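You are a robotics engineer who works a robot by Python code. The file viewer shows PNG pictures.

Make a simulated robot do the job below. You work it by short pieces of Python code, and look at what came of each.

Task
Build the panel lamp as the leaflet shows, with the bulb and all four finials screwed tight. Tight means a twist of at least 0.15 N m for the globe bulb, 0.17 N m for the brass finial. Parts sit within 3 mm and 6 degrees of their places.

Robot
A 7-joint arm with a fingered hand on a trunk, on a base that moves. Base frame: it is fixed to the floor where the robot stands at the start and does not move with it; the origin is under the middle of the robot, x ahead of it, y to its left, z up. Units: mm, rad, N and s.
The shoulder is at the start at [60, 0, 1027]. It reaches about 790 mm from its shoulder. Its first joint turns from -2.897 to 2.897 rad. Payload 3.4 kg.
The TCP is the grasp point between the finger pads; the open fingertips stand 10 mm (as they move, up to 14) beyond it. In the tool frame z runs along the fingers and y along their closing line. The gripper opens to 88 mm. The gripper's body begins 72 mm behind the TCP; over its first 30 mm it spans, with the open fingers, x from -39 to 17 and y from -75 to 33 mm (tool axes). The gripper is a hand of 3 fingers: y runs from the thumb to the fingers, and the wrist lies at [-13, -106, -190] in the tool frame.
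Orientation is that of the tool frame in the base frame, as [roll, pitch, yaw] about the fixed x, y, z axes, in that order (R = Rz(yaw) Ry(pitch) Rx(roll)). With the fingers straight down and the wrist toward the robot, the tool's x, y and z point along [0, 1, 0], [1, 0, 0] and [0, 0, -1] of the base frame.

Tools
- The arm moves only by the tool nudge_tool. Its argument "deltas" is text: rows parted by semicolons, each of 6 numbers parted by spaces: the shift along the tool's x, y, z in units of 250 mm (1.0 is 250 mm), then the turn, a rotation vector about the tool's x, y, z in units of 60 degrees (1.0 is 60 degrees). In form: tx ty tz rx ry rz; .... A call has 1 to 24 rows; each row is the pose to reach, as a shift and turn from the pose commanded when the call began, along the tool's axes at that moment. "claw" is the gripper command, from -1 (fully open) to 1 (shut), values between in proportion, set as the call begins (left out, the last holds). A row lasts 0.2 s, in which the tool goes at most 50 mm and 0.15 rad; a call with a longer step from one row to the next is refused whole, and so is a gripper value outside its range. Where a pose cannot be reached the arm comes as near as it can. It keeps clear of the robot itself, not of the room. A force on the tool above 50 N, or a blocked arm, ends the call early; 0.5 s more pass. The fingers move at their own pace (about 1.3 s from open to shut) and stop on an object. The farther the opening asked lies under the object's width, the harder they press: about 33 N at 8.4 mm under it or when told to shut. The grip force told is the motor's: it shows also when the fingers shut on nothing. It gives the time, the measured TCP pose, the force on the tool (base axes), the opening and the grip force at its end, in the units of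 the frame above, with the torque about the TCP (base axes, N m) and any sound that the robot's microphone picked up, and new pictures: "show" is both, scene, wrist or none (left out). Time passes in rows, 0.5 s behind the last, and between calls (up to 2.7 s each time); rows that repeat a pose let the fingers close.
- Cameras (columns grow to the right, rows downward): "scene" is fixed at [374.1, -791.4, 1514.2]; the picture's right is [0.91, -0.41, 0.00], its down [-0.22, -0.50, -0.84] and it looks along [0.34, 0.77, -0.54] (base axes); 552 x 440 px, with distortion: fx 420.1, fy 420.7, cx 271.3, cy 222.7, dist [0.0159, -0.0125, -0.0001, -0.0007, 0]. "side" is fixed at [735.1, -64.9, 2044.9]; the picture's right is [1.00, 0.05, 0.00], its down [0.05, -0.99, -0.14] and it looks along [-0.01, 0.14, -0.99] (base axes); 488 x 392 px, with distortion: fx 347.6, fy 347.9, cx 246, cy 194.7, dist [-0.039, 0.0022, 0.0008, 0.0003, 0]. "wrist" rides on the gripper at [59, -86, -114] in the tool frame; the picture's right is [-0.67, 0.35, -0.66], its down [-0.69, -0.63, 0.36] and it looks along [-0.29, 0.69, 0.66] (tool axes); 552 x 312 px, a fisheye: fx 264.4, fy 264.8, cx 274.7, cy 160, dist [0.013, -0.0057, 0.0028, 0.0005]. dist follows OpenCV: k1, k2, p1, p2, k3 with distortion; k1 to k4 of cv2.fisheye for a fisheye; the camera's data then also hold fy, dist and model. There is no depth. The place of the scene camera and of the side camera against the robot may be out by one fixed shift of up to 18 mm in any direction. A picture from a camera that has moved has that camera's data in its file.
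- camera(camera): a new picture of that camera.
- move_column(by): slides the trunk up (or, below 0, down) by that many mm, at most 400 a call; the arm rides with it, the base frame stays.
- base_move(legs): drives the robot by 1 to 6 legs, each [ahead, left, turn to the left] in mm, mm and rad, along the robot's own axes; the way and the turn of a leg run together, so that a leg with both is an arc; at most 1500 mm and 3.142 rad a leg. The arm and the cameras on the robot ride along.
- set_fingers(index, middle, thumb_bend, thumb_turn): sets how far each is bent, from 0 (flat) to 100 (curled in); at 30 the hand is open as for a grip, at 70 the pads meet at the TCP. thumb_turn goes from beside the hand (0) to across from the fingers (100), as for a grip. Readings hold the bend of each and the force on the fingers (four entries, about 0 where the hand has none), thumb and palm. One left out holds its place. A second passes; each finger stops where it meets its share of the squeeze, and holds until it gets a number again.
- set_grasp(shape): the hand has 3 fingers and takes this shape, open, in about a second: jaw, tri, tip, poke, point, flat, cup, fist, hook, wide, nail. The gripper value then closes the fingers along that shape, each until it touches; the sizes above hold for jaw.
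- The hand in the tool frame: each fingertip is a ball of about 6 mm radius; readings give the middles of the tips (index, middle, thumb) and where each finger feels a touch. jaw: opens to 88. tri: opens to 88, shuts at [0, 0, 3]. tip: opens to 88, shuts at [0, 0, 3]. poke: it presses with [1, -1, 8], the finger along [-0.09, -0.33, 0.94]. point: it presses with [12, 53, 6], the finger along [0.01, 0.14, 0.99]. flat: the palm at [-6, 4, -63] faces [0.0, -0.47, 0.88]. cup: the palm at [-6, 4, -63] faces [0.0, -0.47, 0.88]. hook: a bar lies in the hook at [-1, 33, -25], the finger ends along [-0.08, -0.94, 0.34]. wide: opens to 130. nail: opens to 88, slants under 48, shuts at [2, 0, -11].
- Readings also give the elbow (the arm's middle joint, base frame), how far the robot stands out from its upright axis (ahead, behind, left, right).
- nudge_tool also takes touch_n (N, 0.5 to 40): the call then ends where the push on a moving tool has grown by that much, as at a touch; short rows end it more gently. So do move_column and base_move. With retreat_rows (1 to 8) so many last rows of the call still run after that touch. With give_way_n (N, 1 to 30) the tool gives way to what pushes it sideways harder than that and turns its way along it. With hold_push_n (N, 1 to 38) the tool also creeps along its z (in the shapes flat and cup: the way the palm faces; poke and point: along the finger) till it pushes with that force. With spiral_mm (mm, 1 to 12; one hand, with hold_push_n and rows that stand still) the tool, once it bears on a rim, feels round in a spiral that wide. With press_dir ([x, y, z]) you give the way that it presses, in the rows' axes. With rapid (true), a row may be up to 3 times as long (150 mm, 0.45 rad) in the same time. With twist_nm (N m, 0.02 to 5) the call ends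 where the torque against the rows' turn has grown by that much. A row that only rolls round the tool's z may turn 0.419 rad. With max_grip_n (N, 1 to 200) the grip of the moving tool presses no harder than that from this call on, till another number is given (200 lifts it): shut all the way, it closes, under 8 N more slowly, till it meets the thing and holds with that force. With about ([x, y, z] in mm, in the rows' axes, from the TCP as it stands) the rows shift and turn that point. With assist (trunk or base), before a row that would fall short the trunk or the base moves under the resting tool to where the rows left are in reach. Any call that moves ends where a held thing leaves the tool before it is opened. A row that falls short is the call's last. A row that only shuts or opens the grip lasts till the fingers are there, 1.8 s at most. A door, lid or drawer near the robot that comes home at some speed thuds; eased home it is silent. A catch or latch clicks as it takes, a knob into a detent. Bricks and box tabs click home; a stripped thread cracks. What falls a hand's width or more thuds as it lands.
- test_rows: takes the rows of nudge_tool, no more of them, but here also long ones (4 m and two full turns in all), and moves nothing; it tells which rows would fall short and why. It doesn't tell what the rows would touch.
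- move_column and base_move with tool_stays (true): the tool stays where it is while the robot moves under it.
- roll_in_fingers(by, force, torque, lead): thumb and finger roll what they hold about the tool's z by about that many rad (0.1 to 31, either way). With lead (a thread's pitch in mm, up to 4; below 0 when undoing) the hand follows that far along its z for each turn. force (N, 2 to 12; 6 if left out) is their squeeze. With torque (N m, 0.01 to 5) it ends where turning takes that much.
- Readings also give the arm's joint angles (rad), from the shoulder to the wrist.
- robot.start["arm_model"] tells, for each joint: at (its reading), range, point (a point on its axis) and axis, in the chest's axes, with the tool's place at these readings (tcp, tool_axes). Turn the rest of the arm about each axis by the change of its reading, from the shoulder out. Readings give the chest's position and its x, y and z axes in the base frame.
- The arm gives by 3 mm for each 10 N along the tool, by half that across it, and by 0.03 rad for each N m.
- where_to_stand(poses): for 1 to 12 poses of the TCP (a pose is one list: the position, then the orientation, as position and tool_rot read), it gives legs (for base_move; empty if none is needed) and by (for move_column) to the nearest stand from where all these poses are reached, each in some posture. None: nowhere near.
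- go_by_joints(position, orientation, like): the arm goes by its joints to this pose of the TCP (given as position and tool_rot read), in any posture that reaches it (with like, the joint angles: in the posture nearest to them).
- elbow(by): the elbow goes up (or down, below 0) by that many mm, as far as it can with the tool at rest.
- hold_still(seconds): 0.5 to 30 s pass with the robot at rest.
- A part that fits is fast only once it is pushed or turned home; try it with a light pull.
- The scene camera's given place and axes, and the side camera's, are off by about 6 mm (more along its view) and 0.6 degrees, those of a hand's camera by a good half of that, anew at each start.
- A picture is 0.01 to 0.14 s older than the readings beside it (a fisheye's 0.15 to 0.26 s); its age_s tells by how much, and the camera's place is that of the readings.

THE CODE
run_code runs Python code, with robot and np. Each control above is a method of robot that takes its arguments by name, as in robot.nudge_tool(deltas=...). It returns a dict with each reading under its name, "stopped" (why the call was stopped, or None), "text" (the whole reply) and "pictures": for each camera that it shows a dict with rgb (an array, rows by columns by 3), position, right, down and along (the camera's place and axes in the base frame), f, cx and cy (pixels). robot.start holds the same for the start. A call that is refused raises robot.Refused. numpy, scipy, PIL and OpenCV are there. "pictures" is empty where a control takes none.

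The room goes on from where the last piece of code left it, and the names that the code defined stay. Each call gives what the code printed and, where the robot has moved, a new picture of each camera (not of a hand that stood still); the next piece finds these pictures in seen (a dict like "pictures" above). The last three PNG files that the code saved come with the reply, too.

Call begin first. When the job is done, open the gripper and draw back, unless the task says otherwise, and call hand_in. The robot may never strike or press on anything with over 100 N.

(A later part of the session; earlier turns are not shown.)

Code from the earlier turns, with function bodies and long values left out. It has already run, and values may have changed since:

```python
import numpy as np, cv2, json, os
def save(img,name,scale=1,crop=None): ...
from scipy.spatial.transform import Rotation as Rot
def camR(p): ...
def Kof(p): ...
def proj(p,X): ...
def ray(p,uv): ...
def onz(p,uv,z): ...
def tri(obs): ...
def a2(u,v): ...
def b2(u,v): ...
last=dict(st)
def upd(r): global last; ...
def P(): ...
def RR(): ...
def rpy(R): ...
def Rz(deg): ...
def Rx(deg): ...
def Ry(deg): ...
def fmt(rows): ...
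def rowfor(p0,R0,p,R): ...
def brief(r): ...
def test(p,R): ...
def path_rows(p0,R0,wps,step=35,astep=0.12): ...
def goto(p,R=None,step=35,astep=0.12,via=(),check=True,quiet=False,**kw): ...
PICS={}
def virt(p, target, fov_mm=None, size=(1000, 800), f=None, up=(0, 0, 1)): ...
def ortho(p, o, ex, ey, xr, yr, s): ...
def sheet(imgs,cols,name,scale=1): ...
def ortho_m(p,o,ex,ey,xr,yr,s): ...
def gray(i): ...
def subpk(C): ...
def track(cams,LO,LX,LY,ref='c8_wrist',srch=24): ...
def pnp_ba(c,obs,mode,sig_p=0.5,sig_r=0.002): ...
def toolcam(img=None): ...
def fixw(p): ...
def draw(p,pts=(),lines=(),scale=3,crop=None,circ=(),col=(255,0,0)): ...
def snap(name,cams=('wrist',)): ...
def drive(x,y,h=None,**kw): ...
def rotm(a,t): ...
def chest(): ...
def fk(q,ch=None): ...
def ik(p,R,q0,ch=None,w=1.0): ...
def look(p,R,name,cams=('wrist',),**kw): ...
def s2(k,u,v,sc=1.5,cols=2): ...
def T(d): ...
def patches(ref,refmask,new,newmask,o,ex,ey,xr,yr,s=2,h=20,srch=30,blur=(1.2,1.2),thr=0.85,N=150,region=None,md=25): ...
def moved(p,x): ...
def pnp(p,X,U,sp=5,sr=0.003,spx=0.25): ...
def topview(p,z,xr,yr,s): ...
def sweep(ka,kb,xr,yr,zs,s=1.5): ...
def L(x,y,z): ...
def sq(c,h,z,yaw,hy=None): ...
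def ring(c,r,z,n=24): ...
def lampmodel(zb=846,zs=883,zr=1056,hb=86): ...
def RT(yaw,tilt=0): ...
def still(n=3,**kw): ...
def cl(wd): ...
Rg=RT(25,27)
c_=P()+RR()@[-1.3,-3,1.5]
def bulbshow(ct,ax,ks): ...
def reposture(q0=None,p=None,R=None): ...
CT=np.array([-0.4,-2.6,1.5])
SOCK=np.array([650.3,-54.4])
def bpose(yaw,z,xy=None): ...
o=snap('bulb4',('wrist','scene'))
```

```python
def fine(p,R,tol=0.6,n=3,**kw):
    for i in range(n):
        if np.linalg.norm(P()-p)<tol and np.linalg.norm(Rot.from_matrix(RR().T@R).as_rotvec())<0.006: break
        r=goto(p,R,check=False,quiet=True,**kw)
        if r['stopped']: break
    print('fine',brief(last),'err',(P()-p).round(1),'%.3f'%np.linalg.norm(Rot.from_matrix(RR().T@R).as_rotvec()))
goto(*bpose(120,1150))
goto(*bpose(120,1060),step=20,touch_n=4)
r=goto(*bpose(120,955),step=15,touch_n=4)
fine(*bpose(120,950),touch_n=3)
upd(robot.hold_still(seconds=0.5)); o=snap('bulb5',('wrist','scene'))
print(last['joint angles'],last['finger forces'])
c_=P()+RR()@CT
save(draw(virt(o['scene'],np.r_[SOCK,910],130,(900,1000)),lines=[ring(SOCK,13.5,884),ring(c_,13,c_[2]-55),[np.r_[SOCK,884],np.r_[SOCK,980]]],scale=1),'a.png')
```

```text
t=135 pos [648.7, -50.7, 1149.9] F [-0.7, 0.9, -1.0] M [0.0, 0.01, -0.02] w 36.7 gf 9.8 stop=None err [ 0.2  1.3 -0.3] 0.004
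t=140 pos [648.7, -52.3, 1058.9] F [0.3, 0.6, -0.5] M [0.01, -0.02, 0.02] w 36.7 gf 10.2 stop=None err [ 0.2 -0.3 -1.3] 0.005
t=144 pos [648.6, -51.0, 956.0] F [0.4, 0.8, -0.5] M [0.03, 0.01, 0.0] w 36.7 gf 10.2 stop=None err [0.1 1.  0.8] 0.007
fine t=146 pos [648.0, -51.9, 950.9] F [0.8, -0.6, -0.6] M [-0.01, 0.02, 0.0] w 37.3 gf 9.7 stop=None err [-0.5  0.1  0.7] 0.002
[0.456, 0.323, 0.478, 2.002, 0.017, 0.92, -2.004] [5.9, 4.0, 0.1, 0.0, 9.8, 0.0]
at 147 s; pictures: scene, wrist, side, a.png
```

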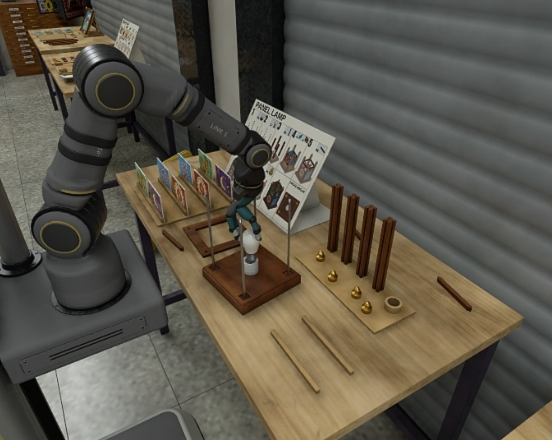

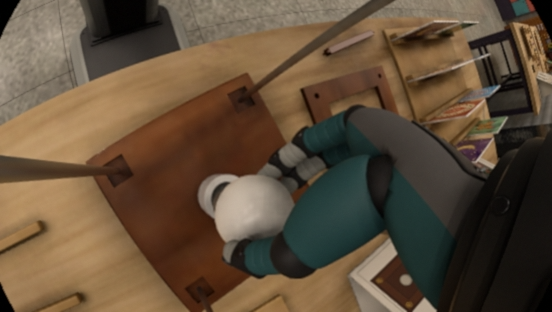

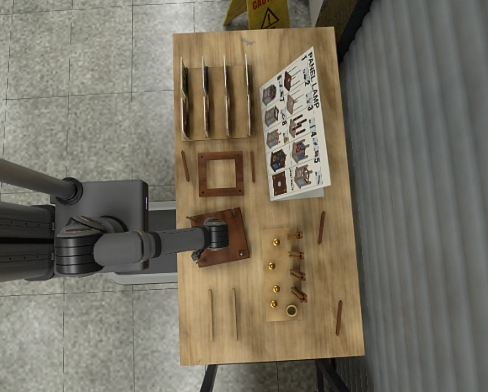

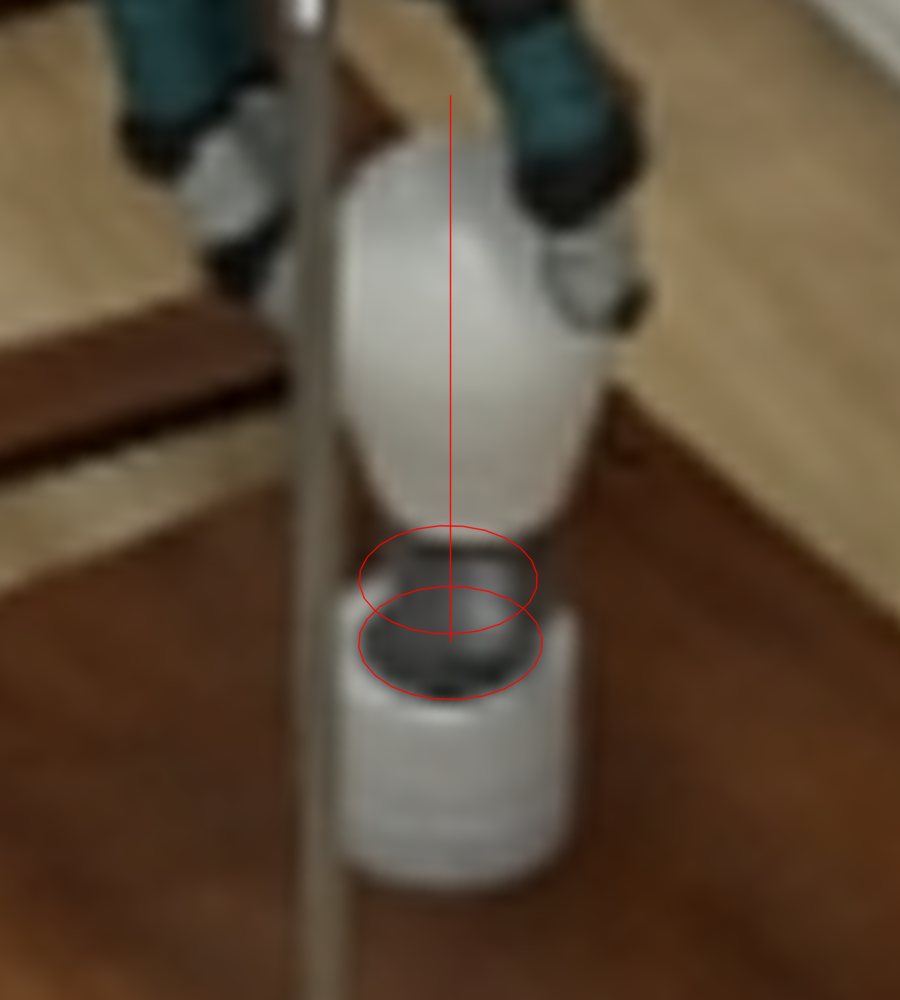

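```python
ims=[]
for k in ['bulb3_wrist','bulbv0_wrist','bulbv3_wrist','bulb4_wrist','bulb5_wrist']:
    tc=toolcam(PICS[k]['rgb']); a=RT(0,27).T@[0,0,-1]
    e1=np.cross(a,[1,0,0]); e1/=np.linalg.norm(e1); e2=np.cross(a,e1)
    rg=lambda r,d:[CT+a*d+r*(np.cos(t)*e1+np.sin(t)*e2) for t in np.linspace(0,2*np.pi,25)]
    ims.append(draw(tc,circ=[(CT,22.5)],lines=[rg(13,53)],scale=5,crop=(190,155,300,265)))
ims.append(draw(PICS['bulb5_wrist'],lines=[ring(SOCK,13.5,884),ring(SOCK,19,884)],scale=5,crop=(190,155,300,265)))
sheet(ims,3,'a.png')
p=PICS['bulb5_scene']
save(draw(virt(p,np.r_[SOCK,930],130,(900,1000)),circ=[(P()+RR()@t,6) for t in np.array(last['fingertips'])]+[(P()+RR()@CT,22.5)],scale=1),'b.png')
```

```text
at 147 s; pictures: a.png, b.png
```

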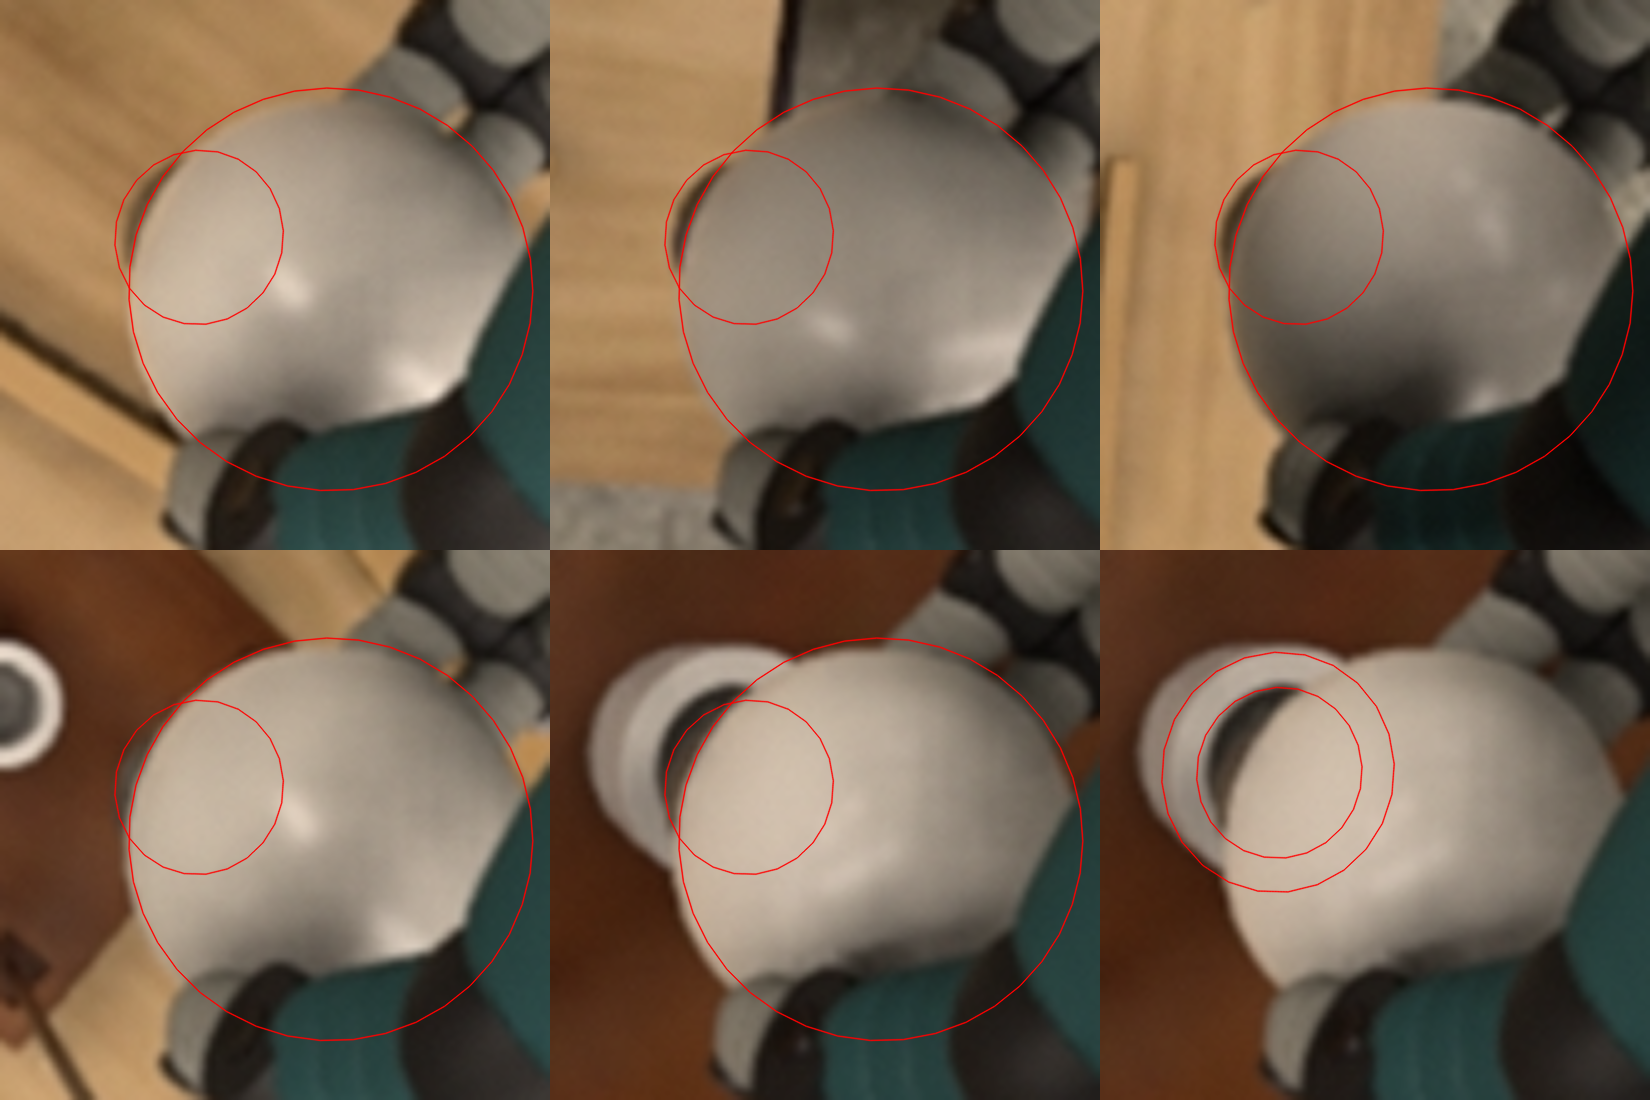

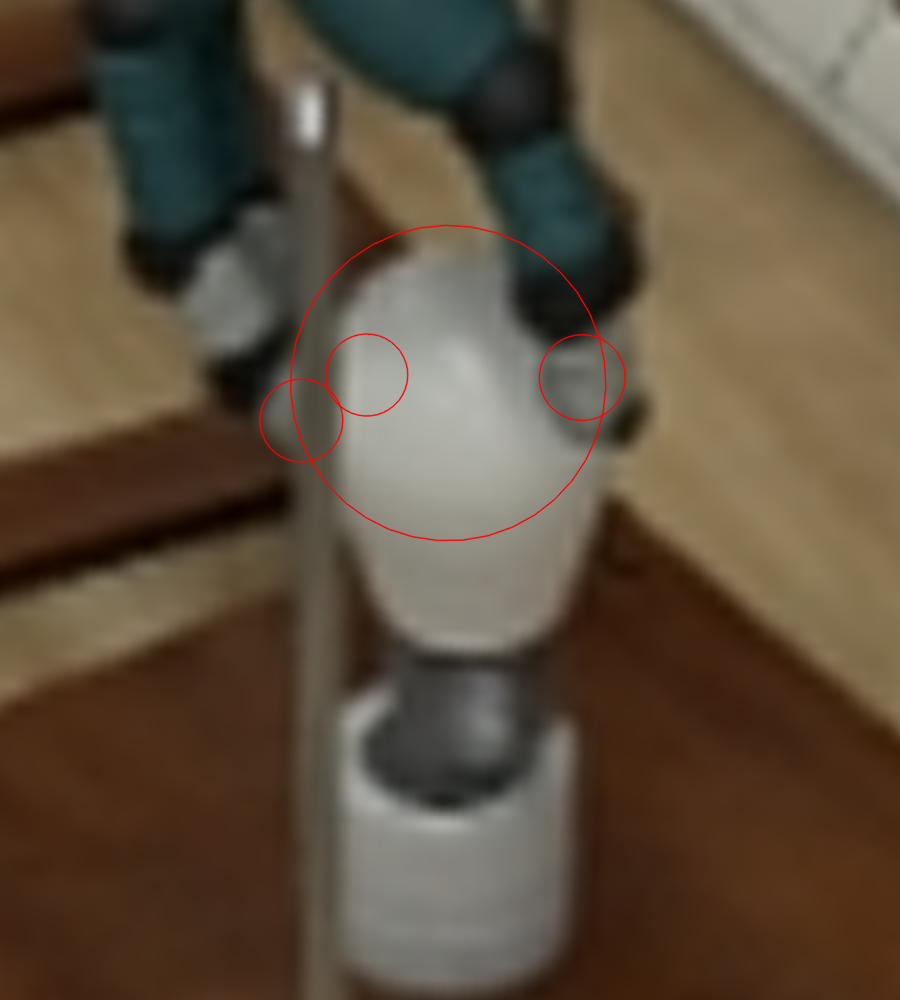

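```python
def rel(d=(0,0,0),rot=(0,0,0),n=1,hold=0,about=None,**kw):
    # shift d and turn rot (deg, rotation vector), both in base axes, from the commanded pose
    R0=RR(); dt=R0.T@np.array(d,float)/250; rt=R0.T@np.array(rot,float)/60
    rows=[list(dt*i/n)+list(rt*i/n) for i in range(1,n+1)]; rows+= [rows[-1]]*hold
    if about is not None: kw['about']=[float(a) for a in about]
    if 'press' in kw: kw['press_dir']=[float(a) for a in R0.T@np.array(kw.pop('press'),float)]
    r=upd(robot.nudge_tool(deltas=fmt(rows),**kw))
    extra=[l for l in r['text'].split('\n') if l.split(':')[0] not in KNOWN and not l.startswith('at ')]
    print(brief(r),r.get('mean force',''),extra if extra else '')
    return r
KNOWN=set(['clock','position','tool_rot','force','mean force','moment','grip_width','gripper_force','shape','bend','finger forces','fingertips','touch','joint angles','elbow',"joints allow a turn about the tool's z of",'trunk travel left (down, up)','robot x, y, heading','stands out','chest position','chest axes'])
rel([-2.8,1.0,0])
p=snap('bulb6',('scene',))
r=rel([0,0,-25],n=12,touch_n=3)
p2=snap('bulb7',('scene',))
sheet([draw(virt(x,np.r_[SOCK,910],100,(700,900)),lines=[ring(SOCK,13.5,884),[np.r_[SOCK,884],np.r_[SOCK,980]]],scale=1) for x in (p,p2)],2,'a.png')
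```

```text
t=147 pos [647.5, -51.9, 949.5] F [-0.2, -0.9, -0.3] M [0.02, 0.0, 0.01] w 37.3 gf 10.2 stop=None  
t=150 pos [647.0, -51.9, 935.1] F [0.9, 2.0, -1.2] M [-0.02, -0.01, 0.01] w 37.2 gf 11.0 stop=stopped in row 9: the force on the tool changed by as much as was asked; the commanded pose now lies on the row's line, as far along as the tool got  ["stopped in row 9: the force on the tool changed by as much as was asked; the commanded pose now lies on the row's line, as far along as the tool got"]
at 149 s; pictures: scene, wrist, side, a.png
```

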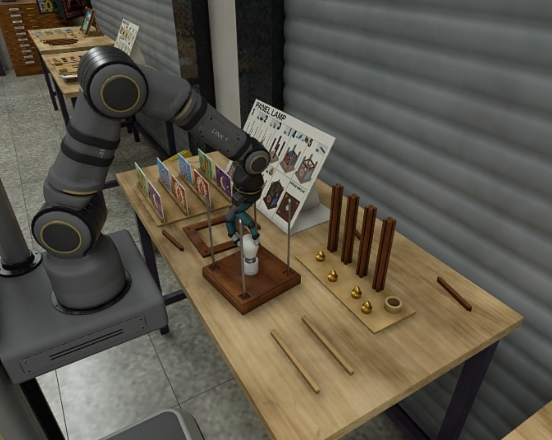

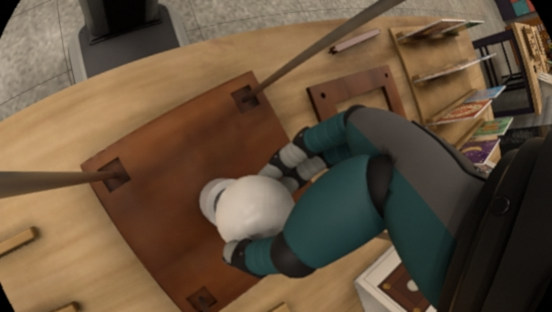

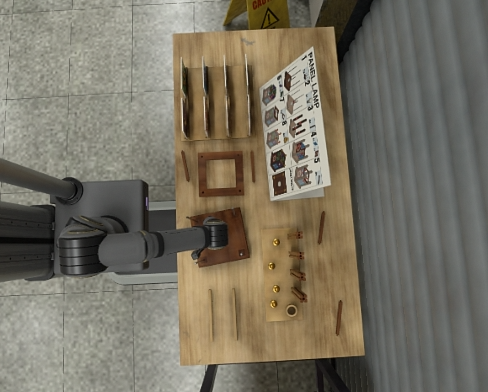

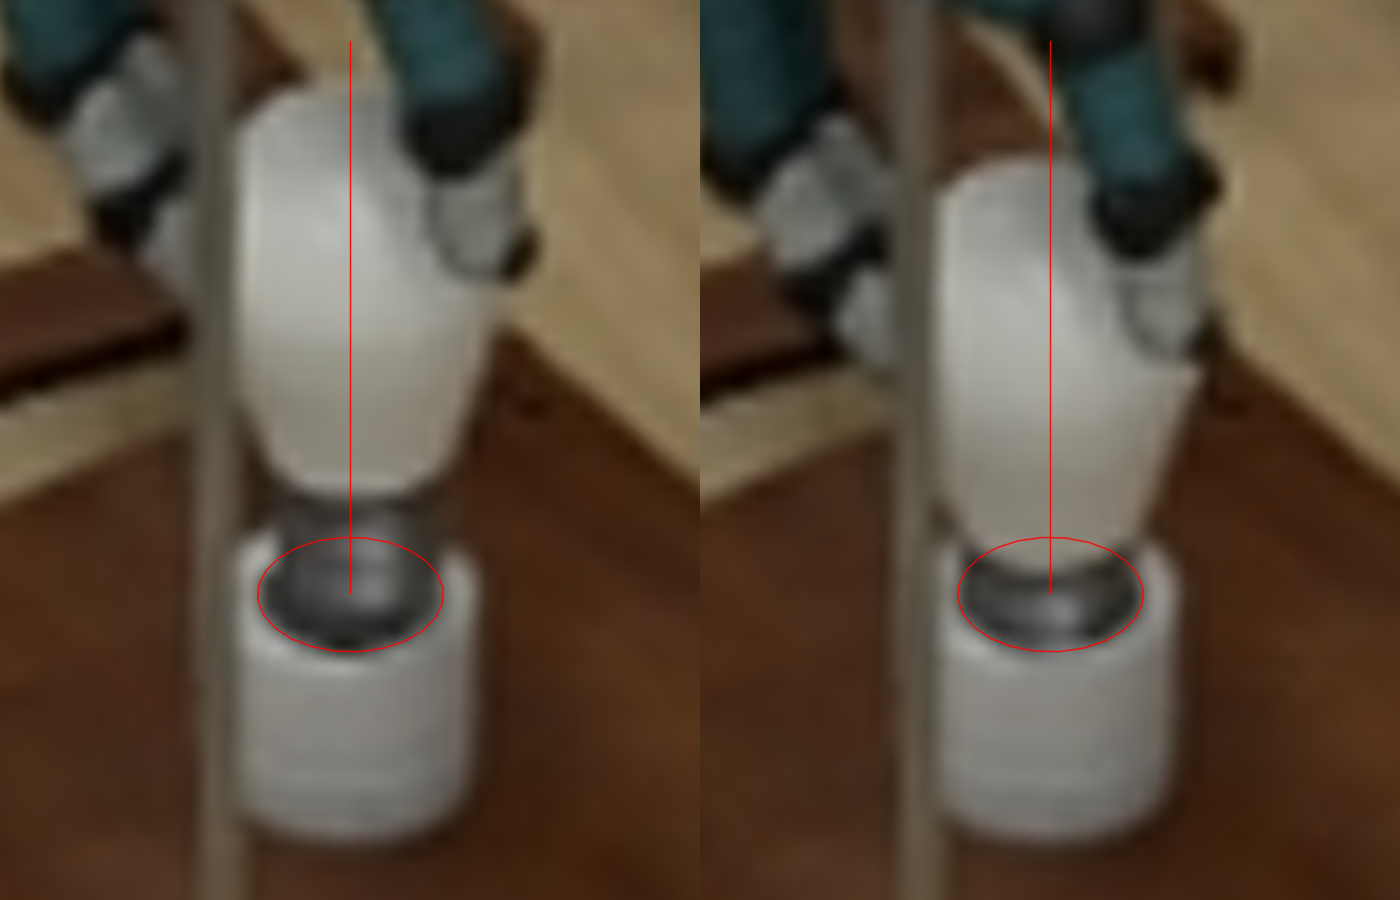

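```python
r=rel(n=8,hold_push_n=3,press=[0,0,-1])
print(r['finger forces'],r['fingertips'])
r=upd(robot.hold_still(seconds=1)); print(r['mean force'],r['moment'],r['position'])
p2=snap('bulb8',('scene',))
save(draw(virt(p2,np.r_[SOCK,910],100,(700,900)),lines=[ring(SOCK,13.5,884),[np.r_[SOCK,884],np.r_[SOCK,980]]],scale=1),'a.png')
```

```text
t=151 pos [647.6, -50.7, 934.6] F [0.9, 1.7, 3.7] M [0.03, 0.02, 0.05] w 36.9 gf 13.9 stop=None [1.01, 2.12, 2.42] 
[9.2, 5.3, 0.1, 0.1, 13.7, 0.0] [[3.9, 23.2, 2.8], [-9.0, 22.8, 2.9], [-0.6, -28.7, 2.6]]
[0.93, 1.98, 3.14] [0.05, 0.05, 0.01] [647.6, -50.7, 934.6]
at 152 s; pictures: scene, wrist, side, a.png
```

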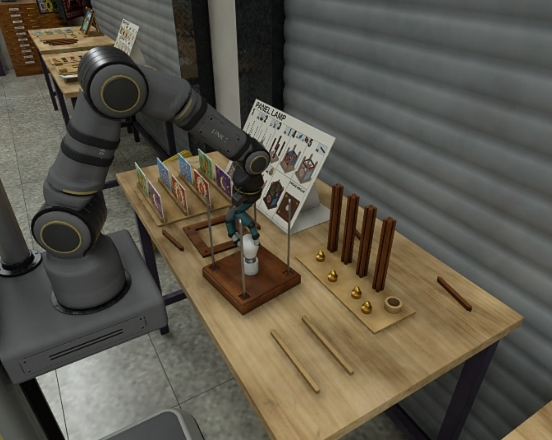

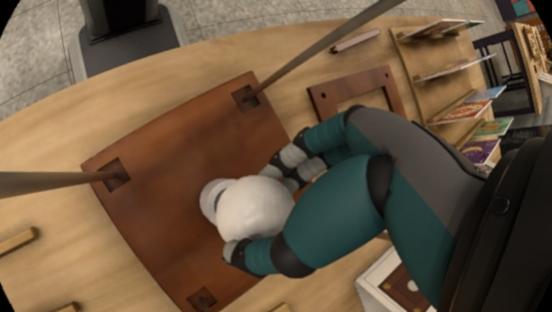

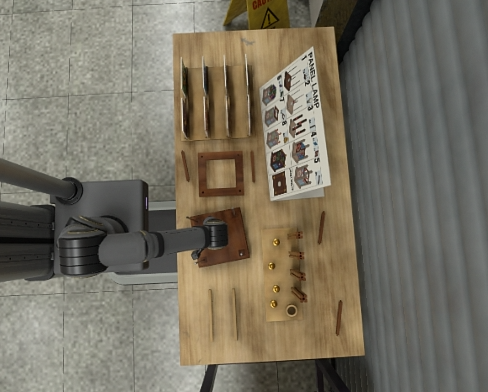

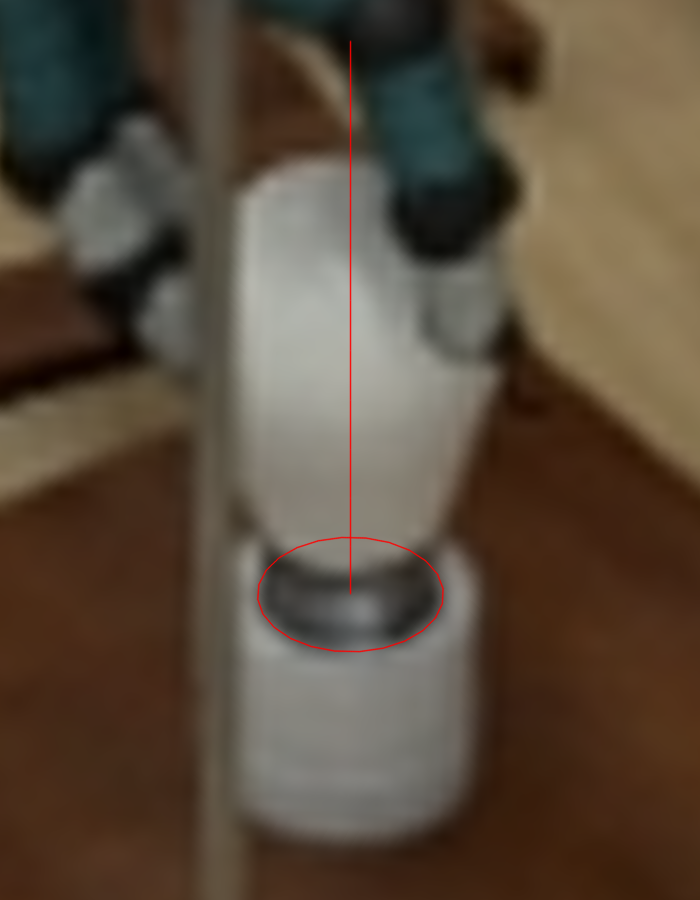

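```python
rel([0.3,0.7,0],hold=2)
def yawnow():
    y=RR()[:,0]; return np.degrees(np.arctan2(-y[0],y[1]))
for i in range(2):
    r=rel(rot=[0,0,-45],n=8,hold=3,about=CT,hold_push_n=3,press=[0,0,-1],twist_nm=0.14)
    print('yaw %.1f'%yawnow(),r['finger forces'],r['joint angles'])
    if r['stopped']: break
```

```text
t=153 pos [647.6, -50.7, 934.6] F [0.0, 2.1, 2.9] M [0.04, 0.02, 0.0] w 36.9 gf 13.6 stop=None [0.53, 1.9, 3.35] 
t=155 pos [648.2, -49.6, 934.0] F [2.0, 2.0, 4.2] M [0.08, 0.01, 0.03] w 36.9 gf 13.9 stop=None [0.97, 2.81, 2.12] 
yaw 75.0 [9.6, 5.9, 0.1, 0.1, 13.4, 0.0] [0.351, 0.321, 0.335, 2.042, 0.094, 0.735, -1.311]
t=158 pos [652.8, -51.5, 933.4] F [1.8, 1.9, 3.0] M [0.07, -0.01, 0.04] w 36.6 gf 13.8 stop=None [2.31, 2.0, 2.14] 
yaw 30.1 [10.2, 5.5, 0.1, 0.1, 14.0, 0.0] [0.188, 0.283, 0.148, 2.082, 0.051, 0.618, -0.515]
at 158 s; pictures: scene, wrist, side
```

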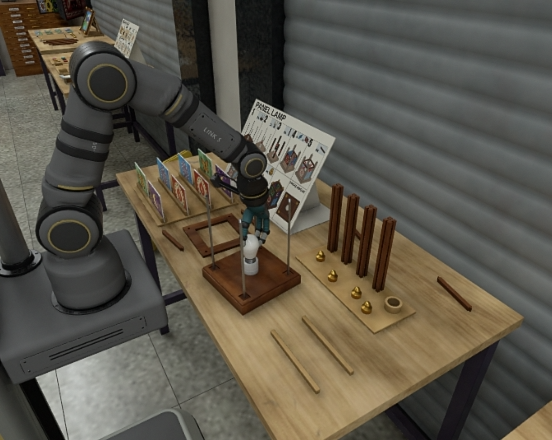

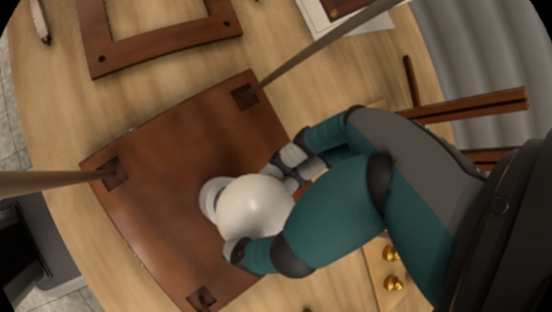

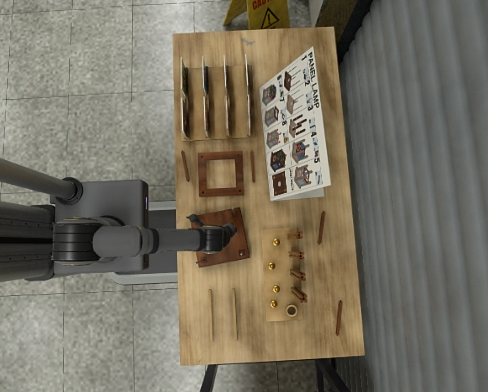

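```python
def mforce(t=0.6):
    r=upd(robot.hold_still(seconds=t)); return np.array(r['mean force'])
def screw_to(yaw_end,about,chunk=40,push=3,tw=0.14,k=0.3):
    while yawnow()>yaw_end+3:
        F=np.array(last.get('mean force',[0,0,0])); d=np.clip(k*F,-1,1); d[2]=0
        a=min(chunk,yawnow()-yaw_end)
        r=rel(d,rot=[0,0,-a],n=int(np.ceil(a/6)),hold=3,about=about,hold_push_n=push,press=[0,0,-1],twist_nm=tw)
        print('   yaw %.1f'%yawnow(),r['finger forces'],r['joint angles'])
        if r['stopped']: return True
        if np.linalg.norm(r['mean force'][:2])>7: print('side force'); return True
    return False
screw_to(-130,CT)
```

```text
t=160 pos [653.5, -52.8, 932.5] F [2.2, 1.0, 2.8] M [0.02, -0.15, 0.03] w 36.6 gf 13.8 stop=None [2.82, 0.6, 2.84] 
   yaw -10.2 [9.6, 6.2, 0.0, 0.0, 13.6, 0.1] [0.002, 0.262, -0.044, 2.108, -0.068, 0.607, 0.284]
t=162 pos [653.0, -54.4, 932.3] F [1.6, -0.5, 2.1] M [-0.04, -0.09, 0.05] w 36.4 gf 14.1 stop=None [0.85, -0.19, 2.53] 
   yaw -50.0 [9.8, 5.1, 0.0, 0.0, 13.8, 0.1] [-0.166, 0.258, -0.202, 2.122, -0.154, 0.681, 1.058]
t=165 pos [650.8, -57.2, 933.1] F [1.0, 0.0, 2.1] M [-0.04, -0.02, 0.0] w 37.0 gf 13.8 stop=None [1.38, -0.93, 2.65] 
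   yaw -90.1 [9.4, 5.6, 0.1, 0.1, 14.4, 0.1] [-0.284, 0.274, -0.309, 2.112, -0.127, 0.803, 1.744]
t=167 pos [647.9, -57.3, 931.2] F [-1.2, -1.9, 3.0] M [-0.08, 0.03, 0.01] w 37.0 gf 13.7 stop=None [-1.13, -2.19, 2.84] 
   yaw -129.8 [9.9, 5.4, 0.0, 0.1, 13.7, 0.1] [-0.363, 0.3, -0.384, 2.089, -0.005, 0.908, 2.356]
at 167 s; pictures: scene, wrist, side
```

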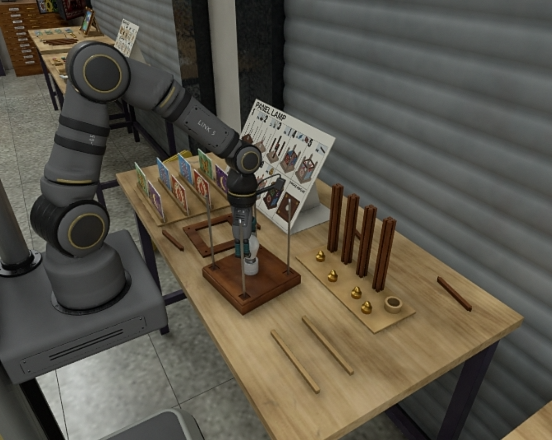

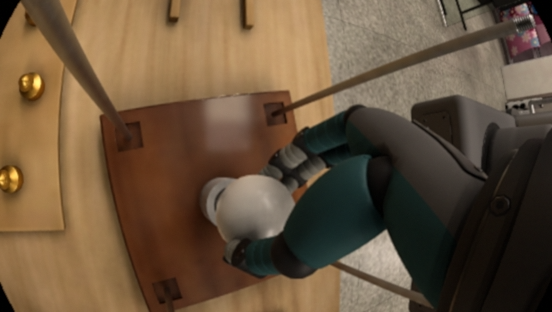

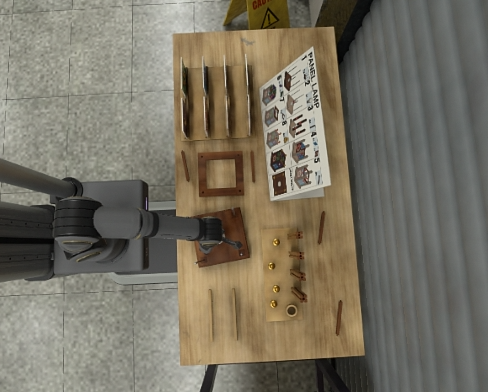

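```python
def unwind(yaw_to,about,wd,chunk=85):
    still(4,claw=cl(wd))
    while yawnow()<yaw_to-3:
        a=min(chunk,yaw_to-yawnow())
        r=rel(rot=[0,0,a],n=int(np.ceil(a/7)),about=about,touch_n=3)
        if r['stopped']: return True
    return False
CT=np.array([-0.4,-3.5,1.5])
c0=P()+RR()@CT; print(c0)
if not unwind(120,CT,62):
    print(P()+RR()@CT)
    r=still(7,claw=1,max_grip_n=14); print(brief(r),r['mean force'],r['finger forces'],r['fingertips'])
    screw_to(-130,CT,k=0.15)
```

```text
[650.03 -54.13 931.45]
t=172 pos [653.6, -55.7, 932.0] F [0.7, 0.0, -0.3] M [-0.02, -0.01, -0.03] w 62.3 gf 0.2 stop=None  
t=175 pos [653.6, -48.4, 931.9] F [-0.3, 0.3, -0.3] M [-0.02, 0.02, -0.01] w 62.3 gf 0.0 stop=None  
t=178 pos [649.1, -48.4, 930.9] F [0.6, 0.1, -0.4] M [0.02, -0.01, 0.0] w 62.3 gf 0.0 stop=None  
[651.34 -51.49 931.15]
t=180 pos [648.9, -48.1, 931.1] F [-1.9, 1.4, -0.6] M [0.08, 0.02, -0.03] w 36.1 gf 13.9 stop=None [-0.6, 0.31, 0.08] [8.8, 5.2, 0.0, 0.0, 12.4, 0.1] [[6.3, 21.9, 2.5], [-10.5, 21.2, 4.0], [-0.2, -28.7, 3.0]]
t=183 pos [650.2, -49.0, 930.6] F [-1.9, -0.2, 2.8] M [0.01, 0.02, 0.05] w 35.5 gf 13.9 stop=None [-0.88, -0.47, 2.63] 
   yaw 79.7 [8.1, 4.7, 0.0, 0.0, 14.6, 0.0] [0.361, 0.339, 0.358, 2.04, 0.077, 0.724, -1.377]
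t=185 pos [653.2, -50.5, 929.4] F [0.3, -0.9, 3.1] M [0.0, 0.02, 0.05] w 35.2 gf 13.8 stop=None [0.33, -1.4, 2.08] 
   yaw 39.9 [9.4, 5.0, 0.0, 0.1, 15.1, 0.0] [0.223, 0.305, 0.19, 2.072, 0.068, 0.614, -0.698]
t=187 pos [655.4, -53.0, 929.3] F [0.7, -1.4, 3.4] M [0.06, 0.01, 0.01] w 35.9 gf 14.2 stop=None [0.36, -2.05, 2.47] 
   yaw -0.1 [9.2, 5.3, 0.1, 0.1, 14.4, 0.1] [0.028, 0.279, -0.016, 2.103, -0.04, 0.579, 0.087]
t=189 pos [653.8, -56.3, 928.9] F [-2.2, -1.3, 4.5] M [0.01, -0.04, 0.03] w 35.3 gf 14.1 stop=None [-1.45, -2.55, 3.06] 
   yaw -40.0 [8.8, 4.5, 0.0, 0.0, 14.9, 0.1] [-0.162, 0.274, -0.202, 2.122, -0.143, 0.637, 0.878]
t=191 pos [650.3, -56.7, 928.8] F [-2.3, -1.0, 3.4] M [-0.06, -0.04, 0.04] w 35.0 gf 13.7 stop=None [-2.36, -1.21, 2.58] 
   yaw -80.0 [8.5, 5.1, 0.0, 0.1, 14.5, 0.0] [-0.3, 0.288, -0.328, 2.115, -0.134, 0.763, 1.578]
t=194 pos [647.7, -56.8, 926.7] F [-2.3, -0.6, 2.5] M [-0.04, 0.05, 0.03] w 34.9 gf 13.9 stop=None [-2.12, -0.17, 2.66] 
   yaw -120.0 [9.1, 5.0, 0.0, 0.0, 14.3, 0.1] [-0.389, 0.312, -0.412, 2.094, -0.021, 0.881, 2.194]
t=195 pos [647.1, -57.5, 927.8] F [-2.1, 1.2, 2.6] M [-0.08, 0.11, 0.03] w 34.9 gf 13.6 stop=None [-2.32, 1.17, 2.47] 
   yaw -129.8 [9.0, 5.3, 0.0, 0.0, 14.4, 0.1] [-0.403, 0.319, -0.429, 2.089, 0.021, 0.902, 2.334]
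at 195 s; pictures: scene, wrist, side
```

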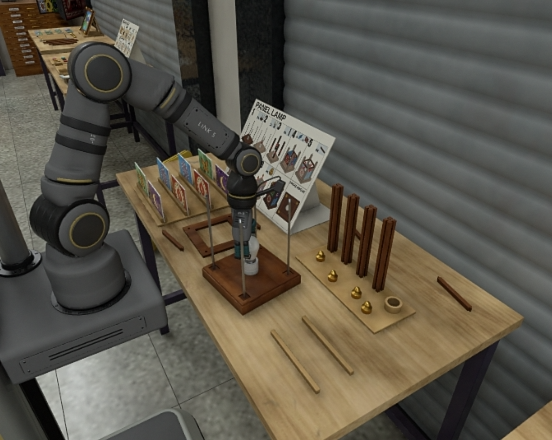

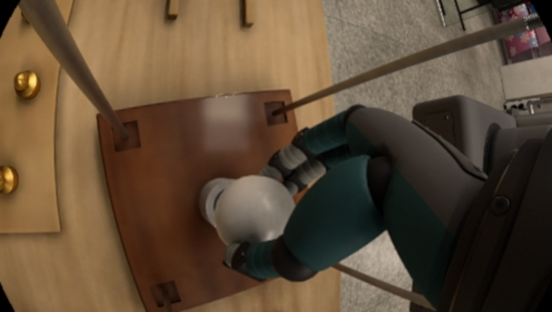

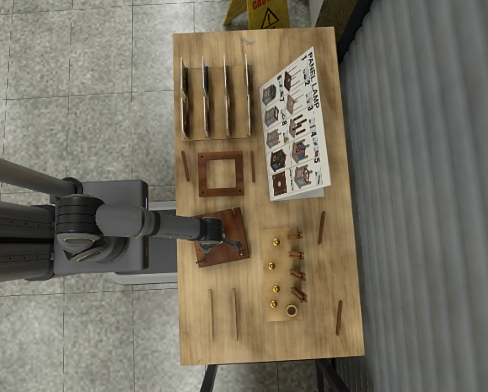

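```python
def bulb_stroke(dz=0):
    c0=P()+RR()@CT; print('axis',c0)
    if unwind(120,CT,62): return True
    R=RT(120,27); fine(np.r_[650.3,-53.6,c0[2]+dz]-R@CT,R,tol=0.9,n=1,touch_n=3)
    r=still(7,claw=1,max_grip_n=14); print(brief(r),r['mean force'],r['finger forces'],r['fingertips'])
    return screw_to(-130,CT,k=0.2,chunk=50)
print(bulb_stroke(2.0))
```

```text
axis [649.23 -54.33 928.05]
t=201 pos [652.4, -56.7, 926.4] F [0.1, -0.4, -0.6] M [0.01, 0.01, 0.03] w 60.9 gf 0.0 stop=None  
t=204 pos [653.3, -50.8, 927.5] F [-0.1, -0.1, -0.1] M [0.0, -0.03, -0.02] w 60.9 gf 0.0 stop=None  
t=207 pos [648.3, -50.9, 927.5] F [-0.4, -0.7, -0.5] M [-0.01, 0.02, 0.01] w 60.9 gf 0.1 stop=None  
fine t=208 pos [647.5, -50.9, 928.6] F [0.0, -1.0, -0.7] M [0.0, -0.01, -0.03] w 60.9 gf 0.1 stop=None err [-0.6 -0.4 -1.2] 0.009
t=210 pos [647.2, -50.9, 928.6] F [-1.0, -1.1, 0.4] M [0.01, 0.02, -0.05] w 36.4 gf 14.2 stop=None [-0.24, 0.29, 0.15] [8.3, 4.8, 0.0, 0.0, 13.7, 0.0] [[6.5, 22.8, 3.0], [-9.6, 22.5, 3.6], [-0.2, -29.4, 3.4]]
t=213 pos [650.9, -48.9, 927.3] F [2.2, 1.1, 1.5] M [0.01, 0.01, 0.03] w 36.0 gf 13.9 stop=None [-0.19, -0.28, 2.95] 
   yaw 69.5 [9.2, 5.5, 0.0, 0.0, 14.3, 0.0] [0.332, 0.346, 0.314, 2.033, 0.091, 0.716, -1.22]
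t=216 pos [653.4, -51.4, 928.2] F [1.6, 0.6, 0.4] M [0.03, -0.02, 0.03] w 35.7 gf 14.0 stop=None [-0.66, 0.53, 2.71] 
   yaw 19.8 [9.6, 5.7, 0.0, 0.1, 14.1, 0.0] [0.147, 0.297, 0.093, 2.086, 0.058, 0.592, -0.349]
t=218 pos [654.4, -55.3, 927.8] F [1.4, -0.1, 3.1] M [0.02, 0.02, 0.02] w 35.7 gf 13.9 stop=None [0.67, 0.22, 2.97] 
   yaw -30.2 [9.0, 5.5, 0.0, 0.1, 14.8, 0.0] [-0.108, 0.267, -0.162, 2.136, -0.087, 0.586, 0.653]
t=221 pos [650.9, -57.6, 927.1] F [0.7, 0.1, 3.7] M [-0.06, 0.01, 0.0] w 35.7 gf 14.2 stop=None [0.67, 0.22, 2.69] 
   yaw -80.3 [9.1, 5.2, 0.1, 0.0, 14.8, 0.0] [-0.311, 0.278, -0.342, 2.14, -0.127, 0.724, 1.58]
t=223 pos [647.3, -56.0, 925.5] F [-1.6, -0.3, 2.7] M [-0.04, 0.01, 0.04] w 35.7 gf 14.0 stop=None [-0.82, -1.26, 2.79] 
   yaw -129.8 [9.0, 5.6, 0.1, 0.0, 14.7, 0.1] [-0.433, 0.316, -0.447, 2.107, 0.003, 0.871, 2.36]
False
at 223 s; pictures: scene, wrist, side
```

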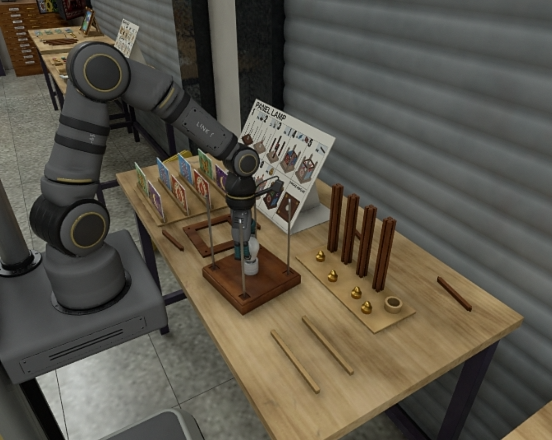

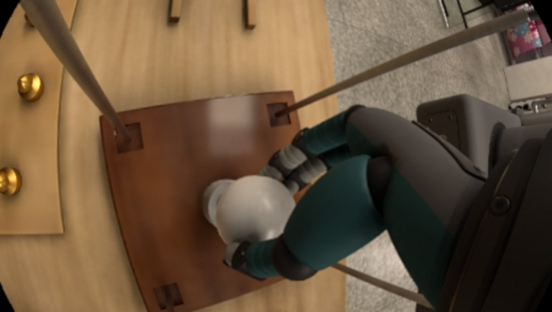

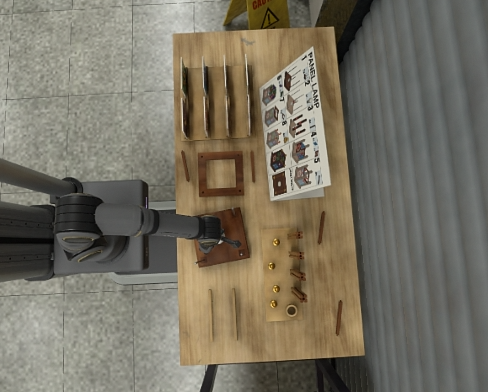

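```python
print(bulb_stroke(1.0))
p2=snap('bulb9',('scene',))
save(draw(virt(p2,np.r_[SOCK,910],100,(700,900)),lines=[ring(SOCK,13.5,884),[np.r_[SOCK,884],np.r_[SOCK,980]]],scale=1),'a.png')
```

```text
axis [649.42 -52.82 925.73]
t=228 pos [653.8, -55.8, 925.1] F [0.1, 0.3, 0.1] M [0.01, -0.02, 0.02] w 61.6 gf 0.1 stop=None  
t=231 pos [652.8, -50.2, 924.7] F [-0.6, -0.1, -0.9] M [0.02, -0.01, -0.02] w 61.6 gf 0.0 stop=None  
t=234 pos [649.9, -50.8, 924.3] F [-0.4, 0.4, -0.2] M [-0.02, -0.02, 0.02] w 61.6 gf 0.2 stop=None  
fine t=235 pos [645.9, -49.1, 925.8] F [-0.8, -0.5, 0.3] M [0.0, -0.02, 0.0] w 61.6 gf 0.1 stop=None err [-2.2  1.4 -0.7] 0.007
t=238 pos [646.1, -49.0, 925.9] F [0.8, -0.6, 0.9] M [0.0, -0.01, 0.02] w 37.9 gf 13.2 stop=None [-0.11, -0.01, -0.03] [7.2, 5.0, 0.1, 0.0, 12.7, 0.0] [[5.0, 21.6, 3.1], [-9.3, 22.4, 3.5], [0.0, -29.7, 3.6]]
t=240 pos [649.7, -47.7, 925.1] F [0.7, 0.8, 3.5] M [0.08, 0.04, 0.07] w 36.1 gf 14.0 stop=None [1.23, 1.63, 2.51] 
   yaw 69.6 [8.4, 5.3, 0.1, 0.0, 14.1, 0.1] [0.337, 0.344, 0.323, 2.047, 0.082, 0.696, -1.213]
t=243 pos [654.4, -50.0, 925.0] F [3.2, 1.7, 2.9] M [0.06, -0.1, 0.03] w 35.7 gf 13.7 stop=None [2.81, 2.15, 2.97] 
   yaw 19.5 [9.6, 5.8, 0.0, 0.0, 13.1, 0.0] [0.143, 0.304, 0.094, 2.086, 0.045, 0.588, -0.33]
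t=246 pos [654.4, -54.6, 924.1] F [2.9, 1.2, 2.9] M [0.0, -0.02, 0.06] w 35.5 gf 13.8 stop=None [3.08, -0.05, 2.85] 
   yaw -30.4 [9.9, 5.6, 0.1, 0.0, 13.6, 0.0] [-0.112, 0.274, -0.162, 2.133, -0.094, 0.586, 0.663]
t=248 pos [651.2, -57.2, 923.5] F [1.2, -2.8, 3.5] M [-0.05, -0.02, 0.0] w 35.7 gf 14.0 stop=None [2.67, -2.14, 2.78] 
   yaw -80.3 [9.8, 6.2, 0.1, 0.0, 13.5, 0.1] [-0.318, 0.284, -0.344, 2.138, -0.133, 0.723, 1.587]
t=251 pos [646.9, -57.0, 924.4] F [0.0, -3.0, 3.6] M [0.01, -0.02, 0.01] w 35.7 gf 13.9 stop=None [-0.12, -2.15, 2.97] 
   yaw -130.2 [9.3, 6.1, 0.0, 0.0, 13.9, 0.0] [-0.433, 0.33, -0.45, 2.096, 0.014, 0.883, 2.356]
False
at 251 s; pictures: scene, wrist, side, a.png
```

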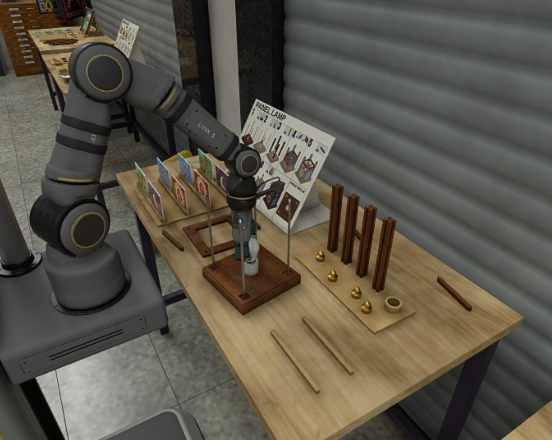

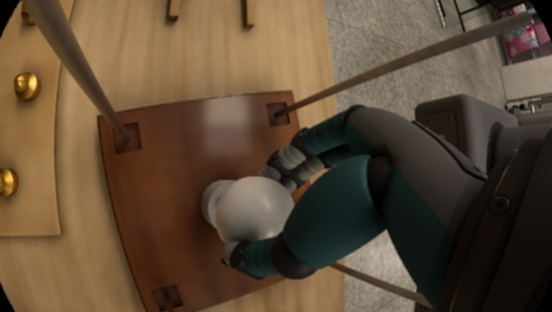

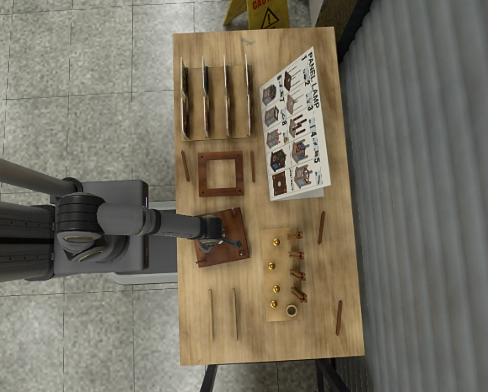

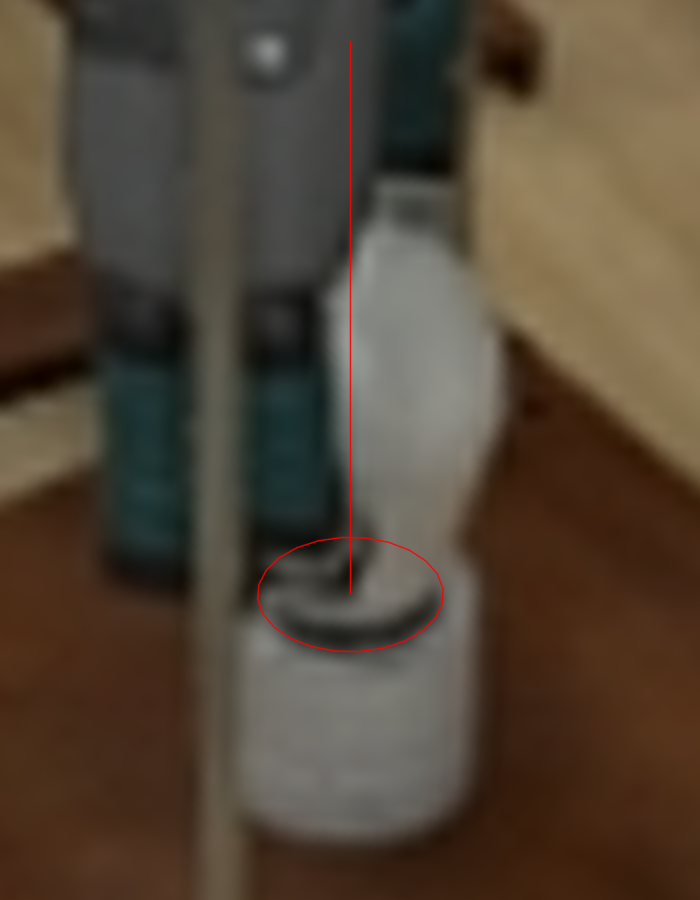

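```python
def bulb_stroke(dz=0):
    c0=P()+RR()@CT; print('axis',c0)
    if unwind(120,CT,62): return True
    if dz: rel([0,0,dz])
    r=still(7,claw=1,max_grip_n=15); print(brief(r),r['mean force'],r['finger forces'],r['fingertips'])
    return screw_to(-130,CT,k=0.15,chunk=50)
print(bulb_stroke(1.0))
```

```text
axis [649.05 -53.84 924.6 ]
t=256 pos [652.5, -55.6, 921.4] F [-0.7, -0.4, 0.0] M [-0.02, 0.0, -0.01] w 62.2 gf 0.0 stop=None  
t=259 pos [653.8, -49.4, 923.9] F [-0.4, -0.4, 0.0] M [-0.02, 0.01, -0.01] w 62.2 gf 0.1 stop=None  
t=262 pos [648.3, -50.6, 923.2] F [-0.1, 0.0, 1.7] M [-0.02, 0.04, 0.0] w 62.2 gf 0.0 stop=None  
t=262 pos [648.7, -49.0, 923.5] F [0.0, -0.5, -1.0] M [0.03, 0.0, -0.01] w 62.2 gf 0.1 stop=None  
t=265 pos [648.6, -48.9, 923.4] F [0.0, 0.8, -0.6] M [0.03, 0.0, 0.02] w 37.8 gf 10.1 stop=None [-0.3, 0.34, 0.09] [6.3, 3.5, 0.0, 0.1, 9.4, 0.1] [[5.5, 22.7, 3.8], [-9.3, 21.9, 3.6], [0.3, -30.8, 2.1]]
t=268 pos [651.3, -48.2, 922.9] F [0.5, -0.9, 2.0] M [-0.01, 0.03, 0.03] w 37.3 gf 14.8 stop=None [0.15, -1.05, 2.79] 
   yaw 70.0 [8.4, 3.4, 0.0, 0.0, 13.7, 0.0] [0.363, 0.36, 0.34, 2.039, 0.096, 0.693, -1.241]
t=270 pos [653.1, -49.8, 924.1] F [1.7, -1.3, 0.9] M [0.11, 0.02, 0.16] w 36.2 gf 15.4 stop=stopped in row 6: the torque grew by the amount asked; the commanded pose is now the measured one  ['stopped in row 6: the torque grew by the amount asked; the commanded pose is now the measured one']
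   yaw 42.0 [8.9, 4.2, 0.0, 0.1, 13.9, 0.0] [0.267, 0.328, 0.222, 2.07, 0.106, 0.614, -0.777]
True
at 270 s; pictures: scene, wrist, side
```

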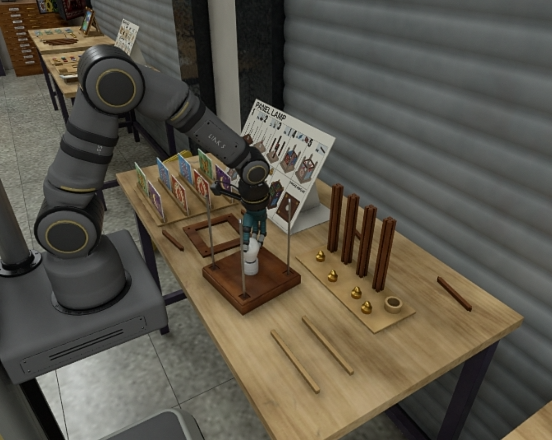

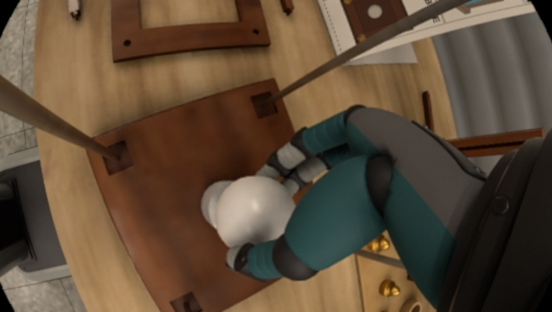

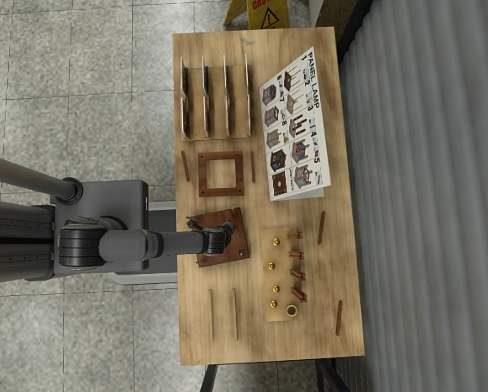

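```python
def mwrench(n=6):
    M=[];F=[]
    for i in range(n):
        r=upd(robot.hold_still(seconds=0.5)); M.append(r['moment']); F.append(r['mean force'])
    return np.mean(F,0),np.mean(M,0)
np.set_printoptions(precision=3)
F,M=mwrench(); print(F,M,yawnow())
for i in range(8):
    if M[2]>0.22: break
    r=rel(rot=[0,0,-2.5],n=3,hold=1,about=CT,hold_push_n=4,press=[0,0,-1],twist_nm=0.15)
    F,M=mwrench(4); print(F,M,yawnow(),last['finger forces'],last['fingertips'])
np.set_printoptions(precision=2)
```

```text
[ 1.188 -1.798  1.958] [0.097 0.045 0.203] 42.066771777654765
t=274 pos [653.0, -49.9, 923.8] F [0.6, 1.0, 3.1] M [0.14, 0.01, 0.26] w 36.0 gf 14.7 stop=None  
[1.05  0.245 3.987] [0.11  0.023 0.245] 39.660349038105295 [10.4, 4.6, 0.1, 0.0, 13.3, 0.0] [[3.6, 21.8, 3.2], [-9.1, 21.5, 3.1], [-0.4, -30.3, 2.1]]
at 276 s; pictures: scene, wrist, side
```

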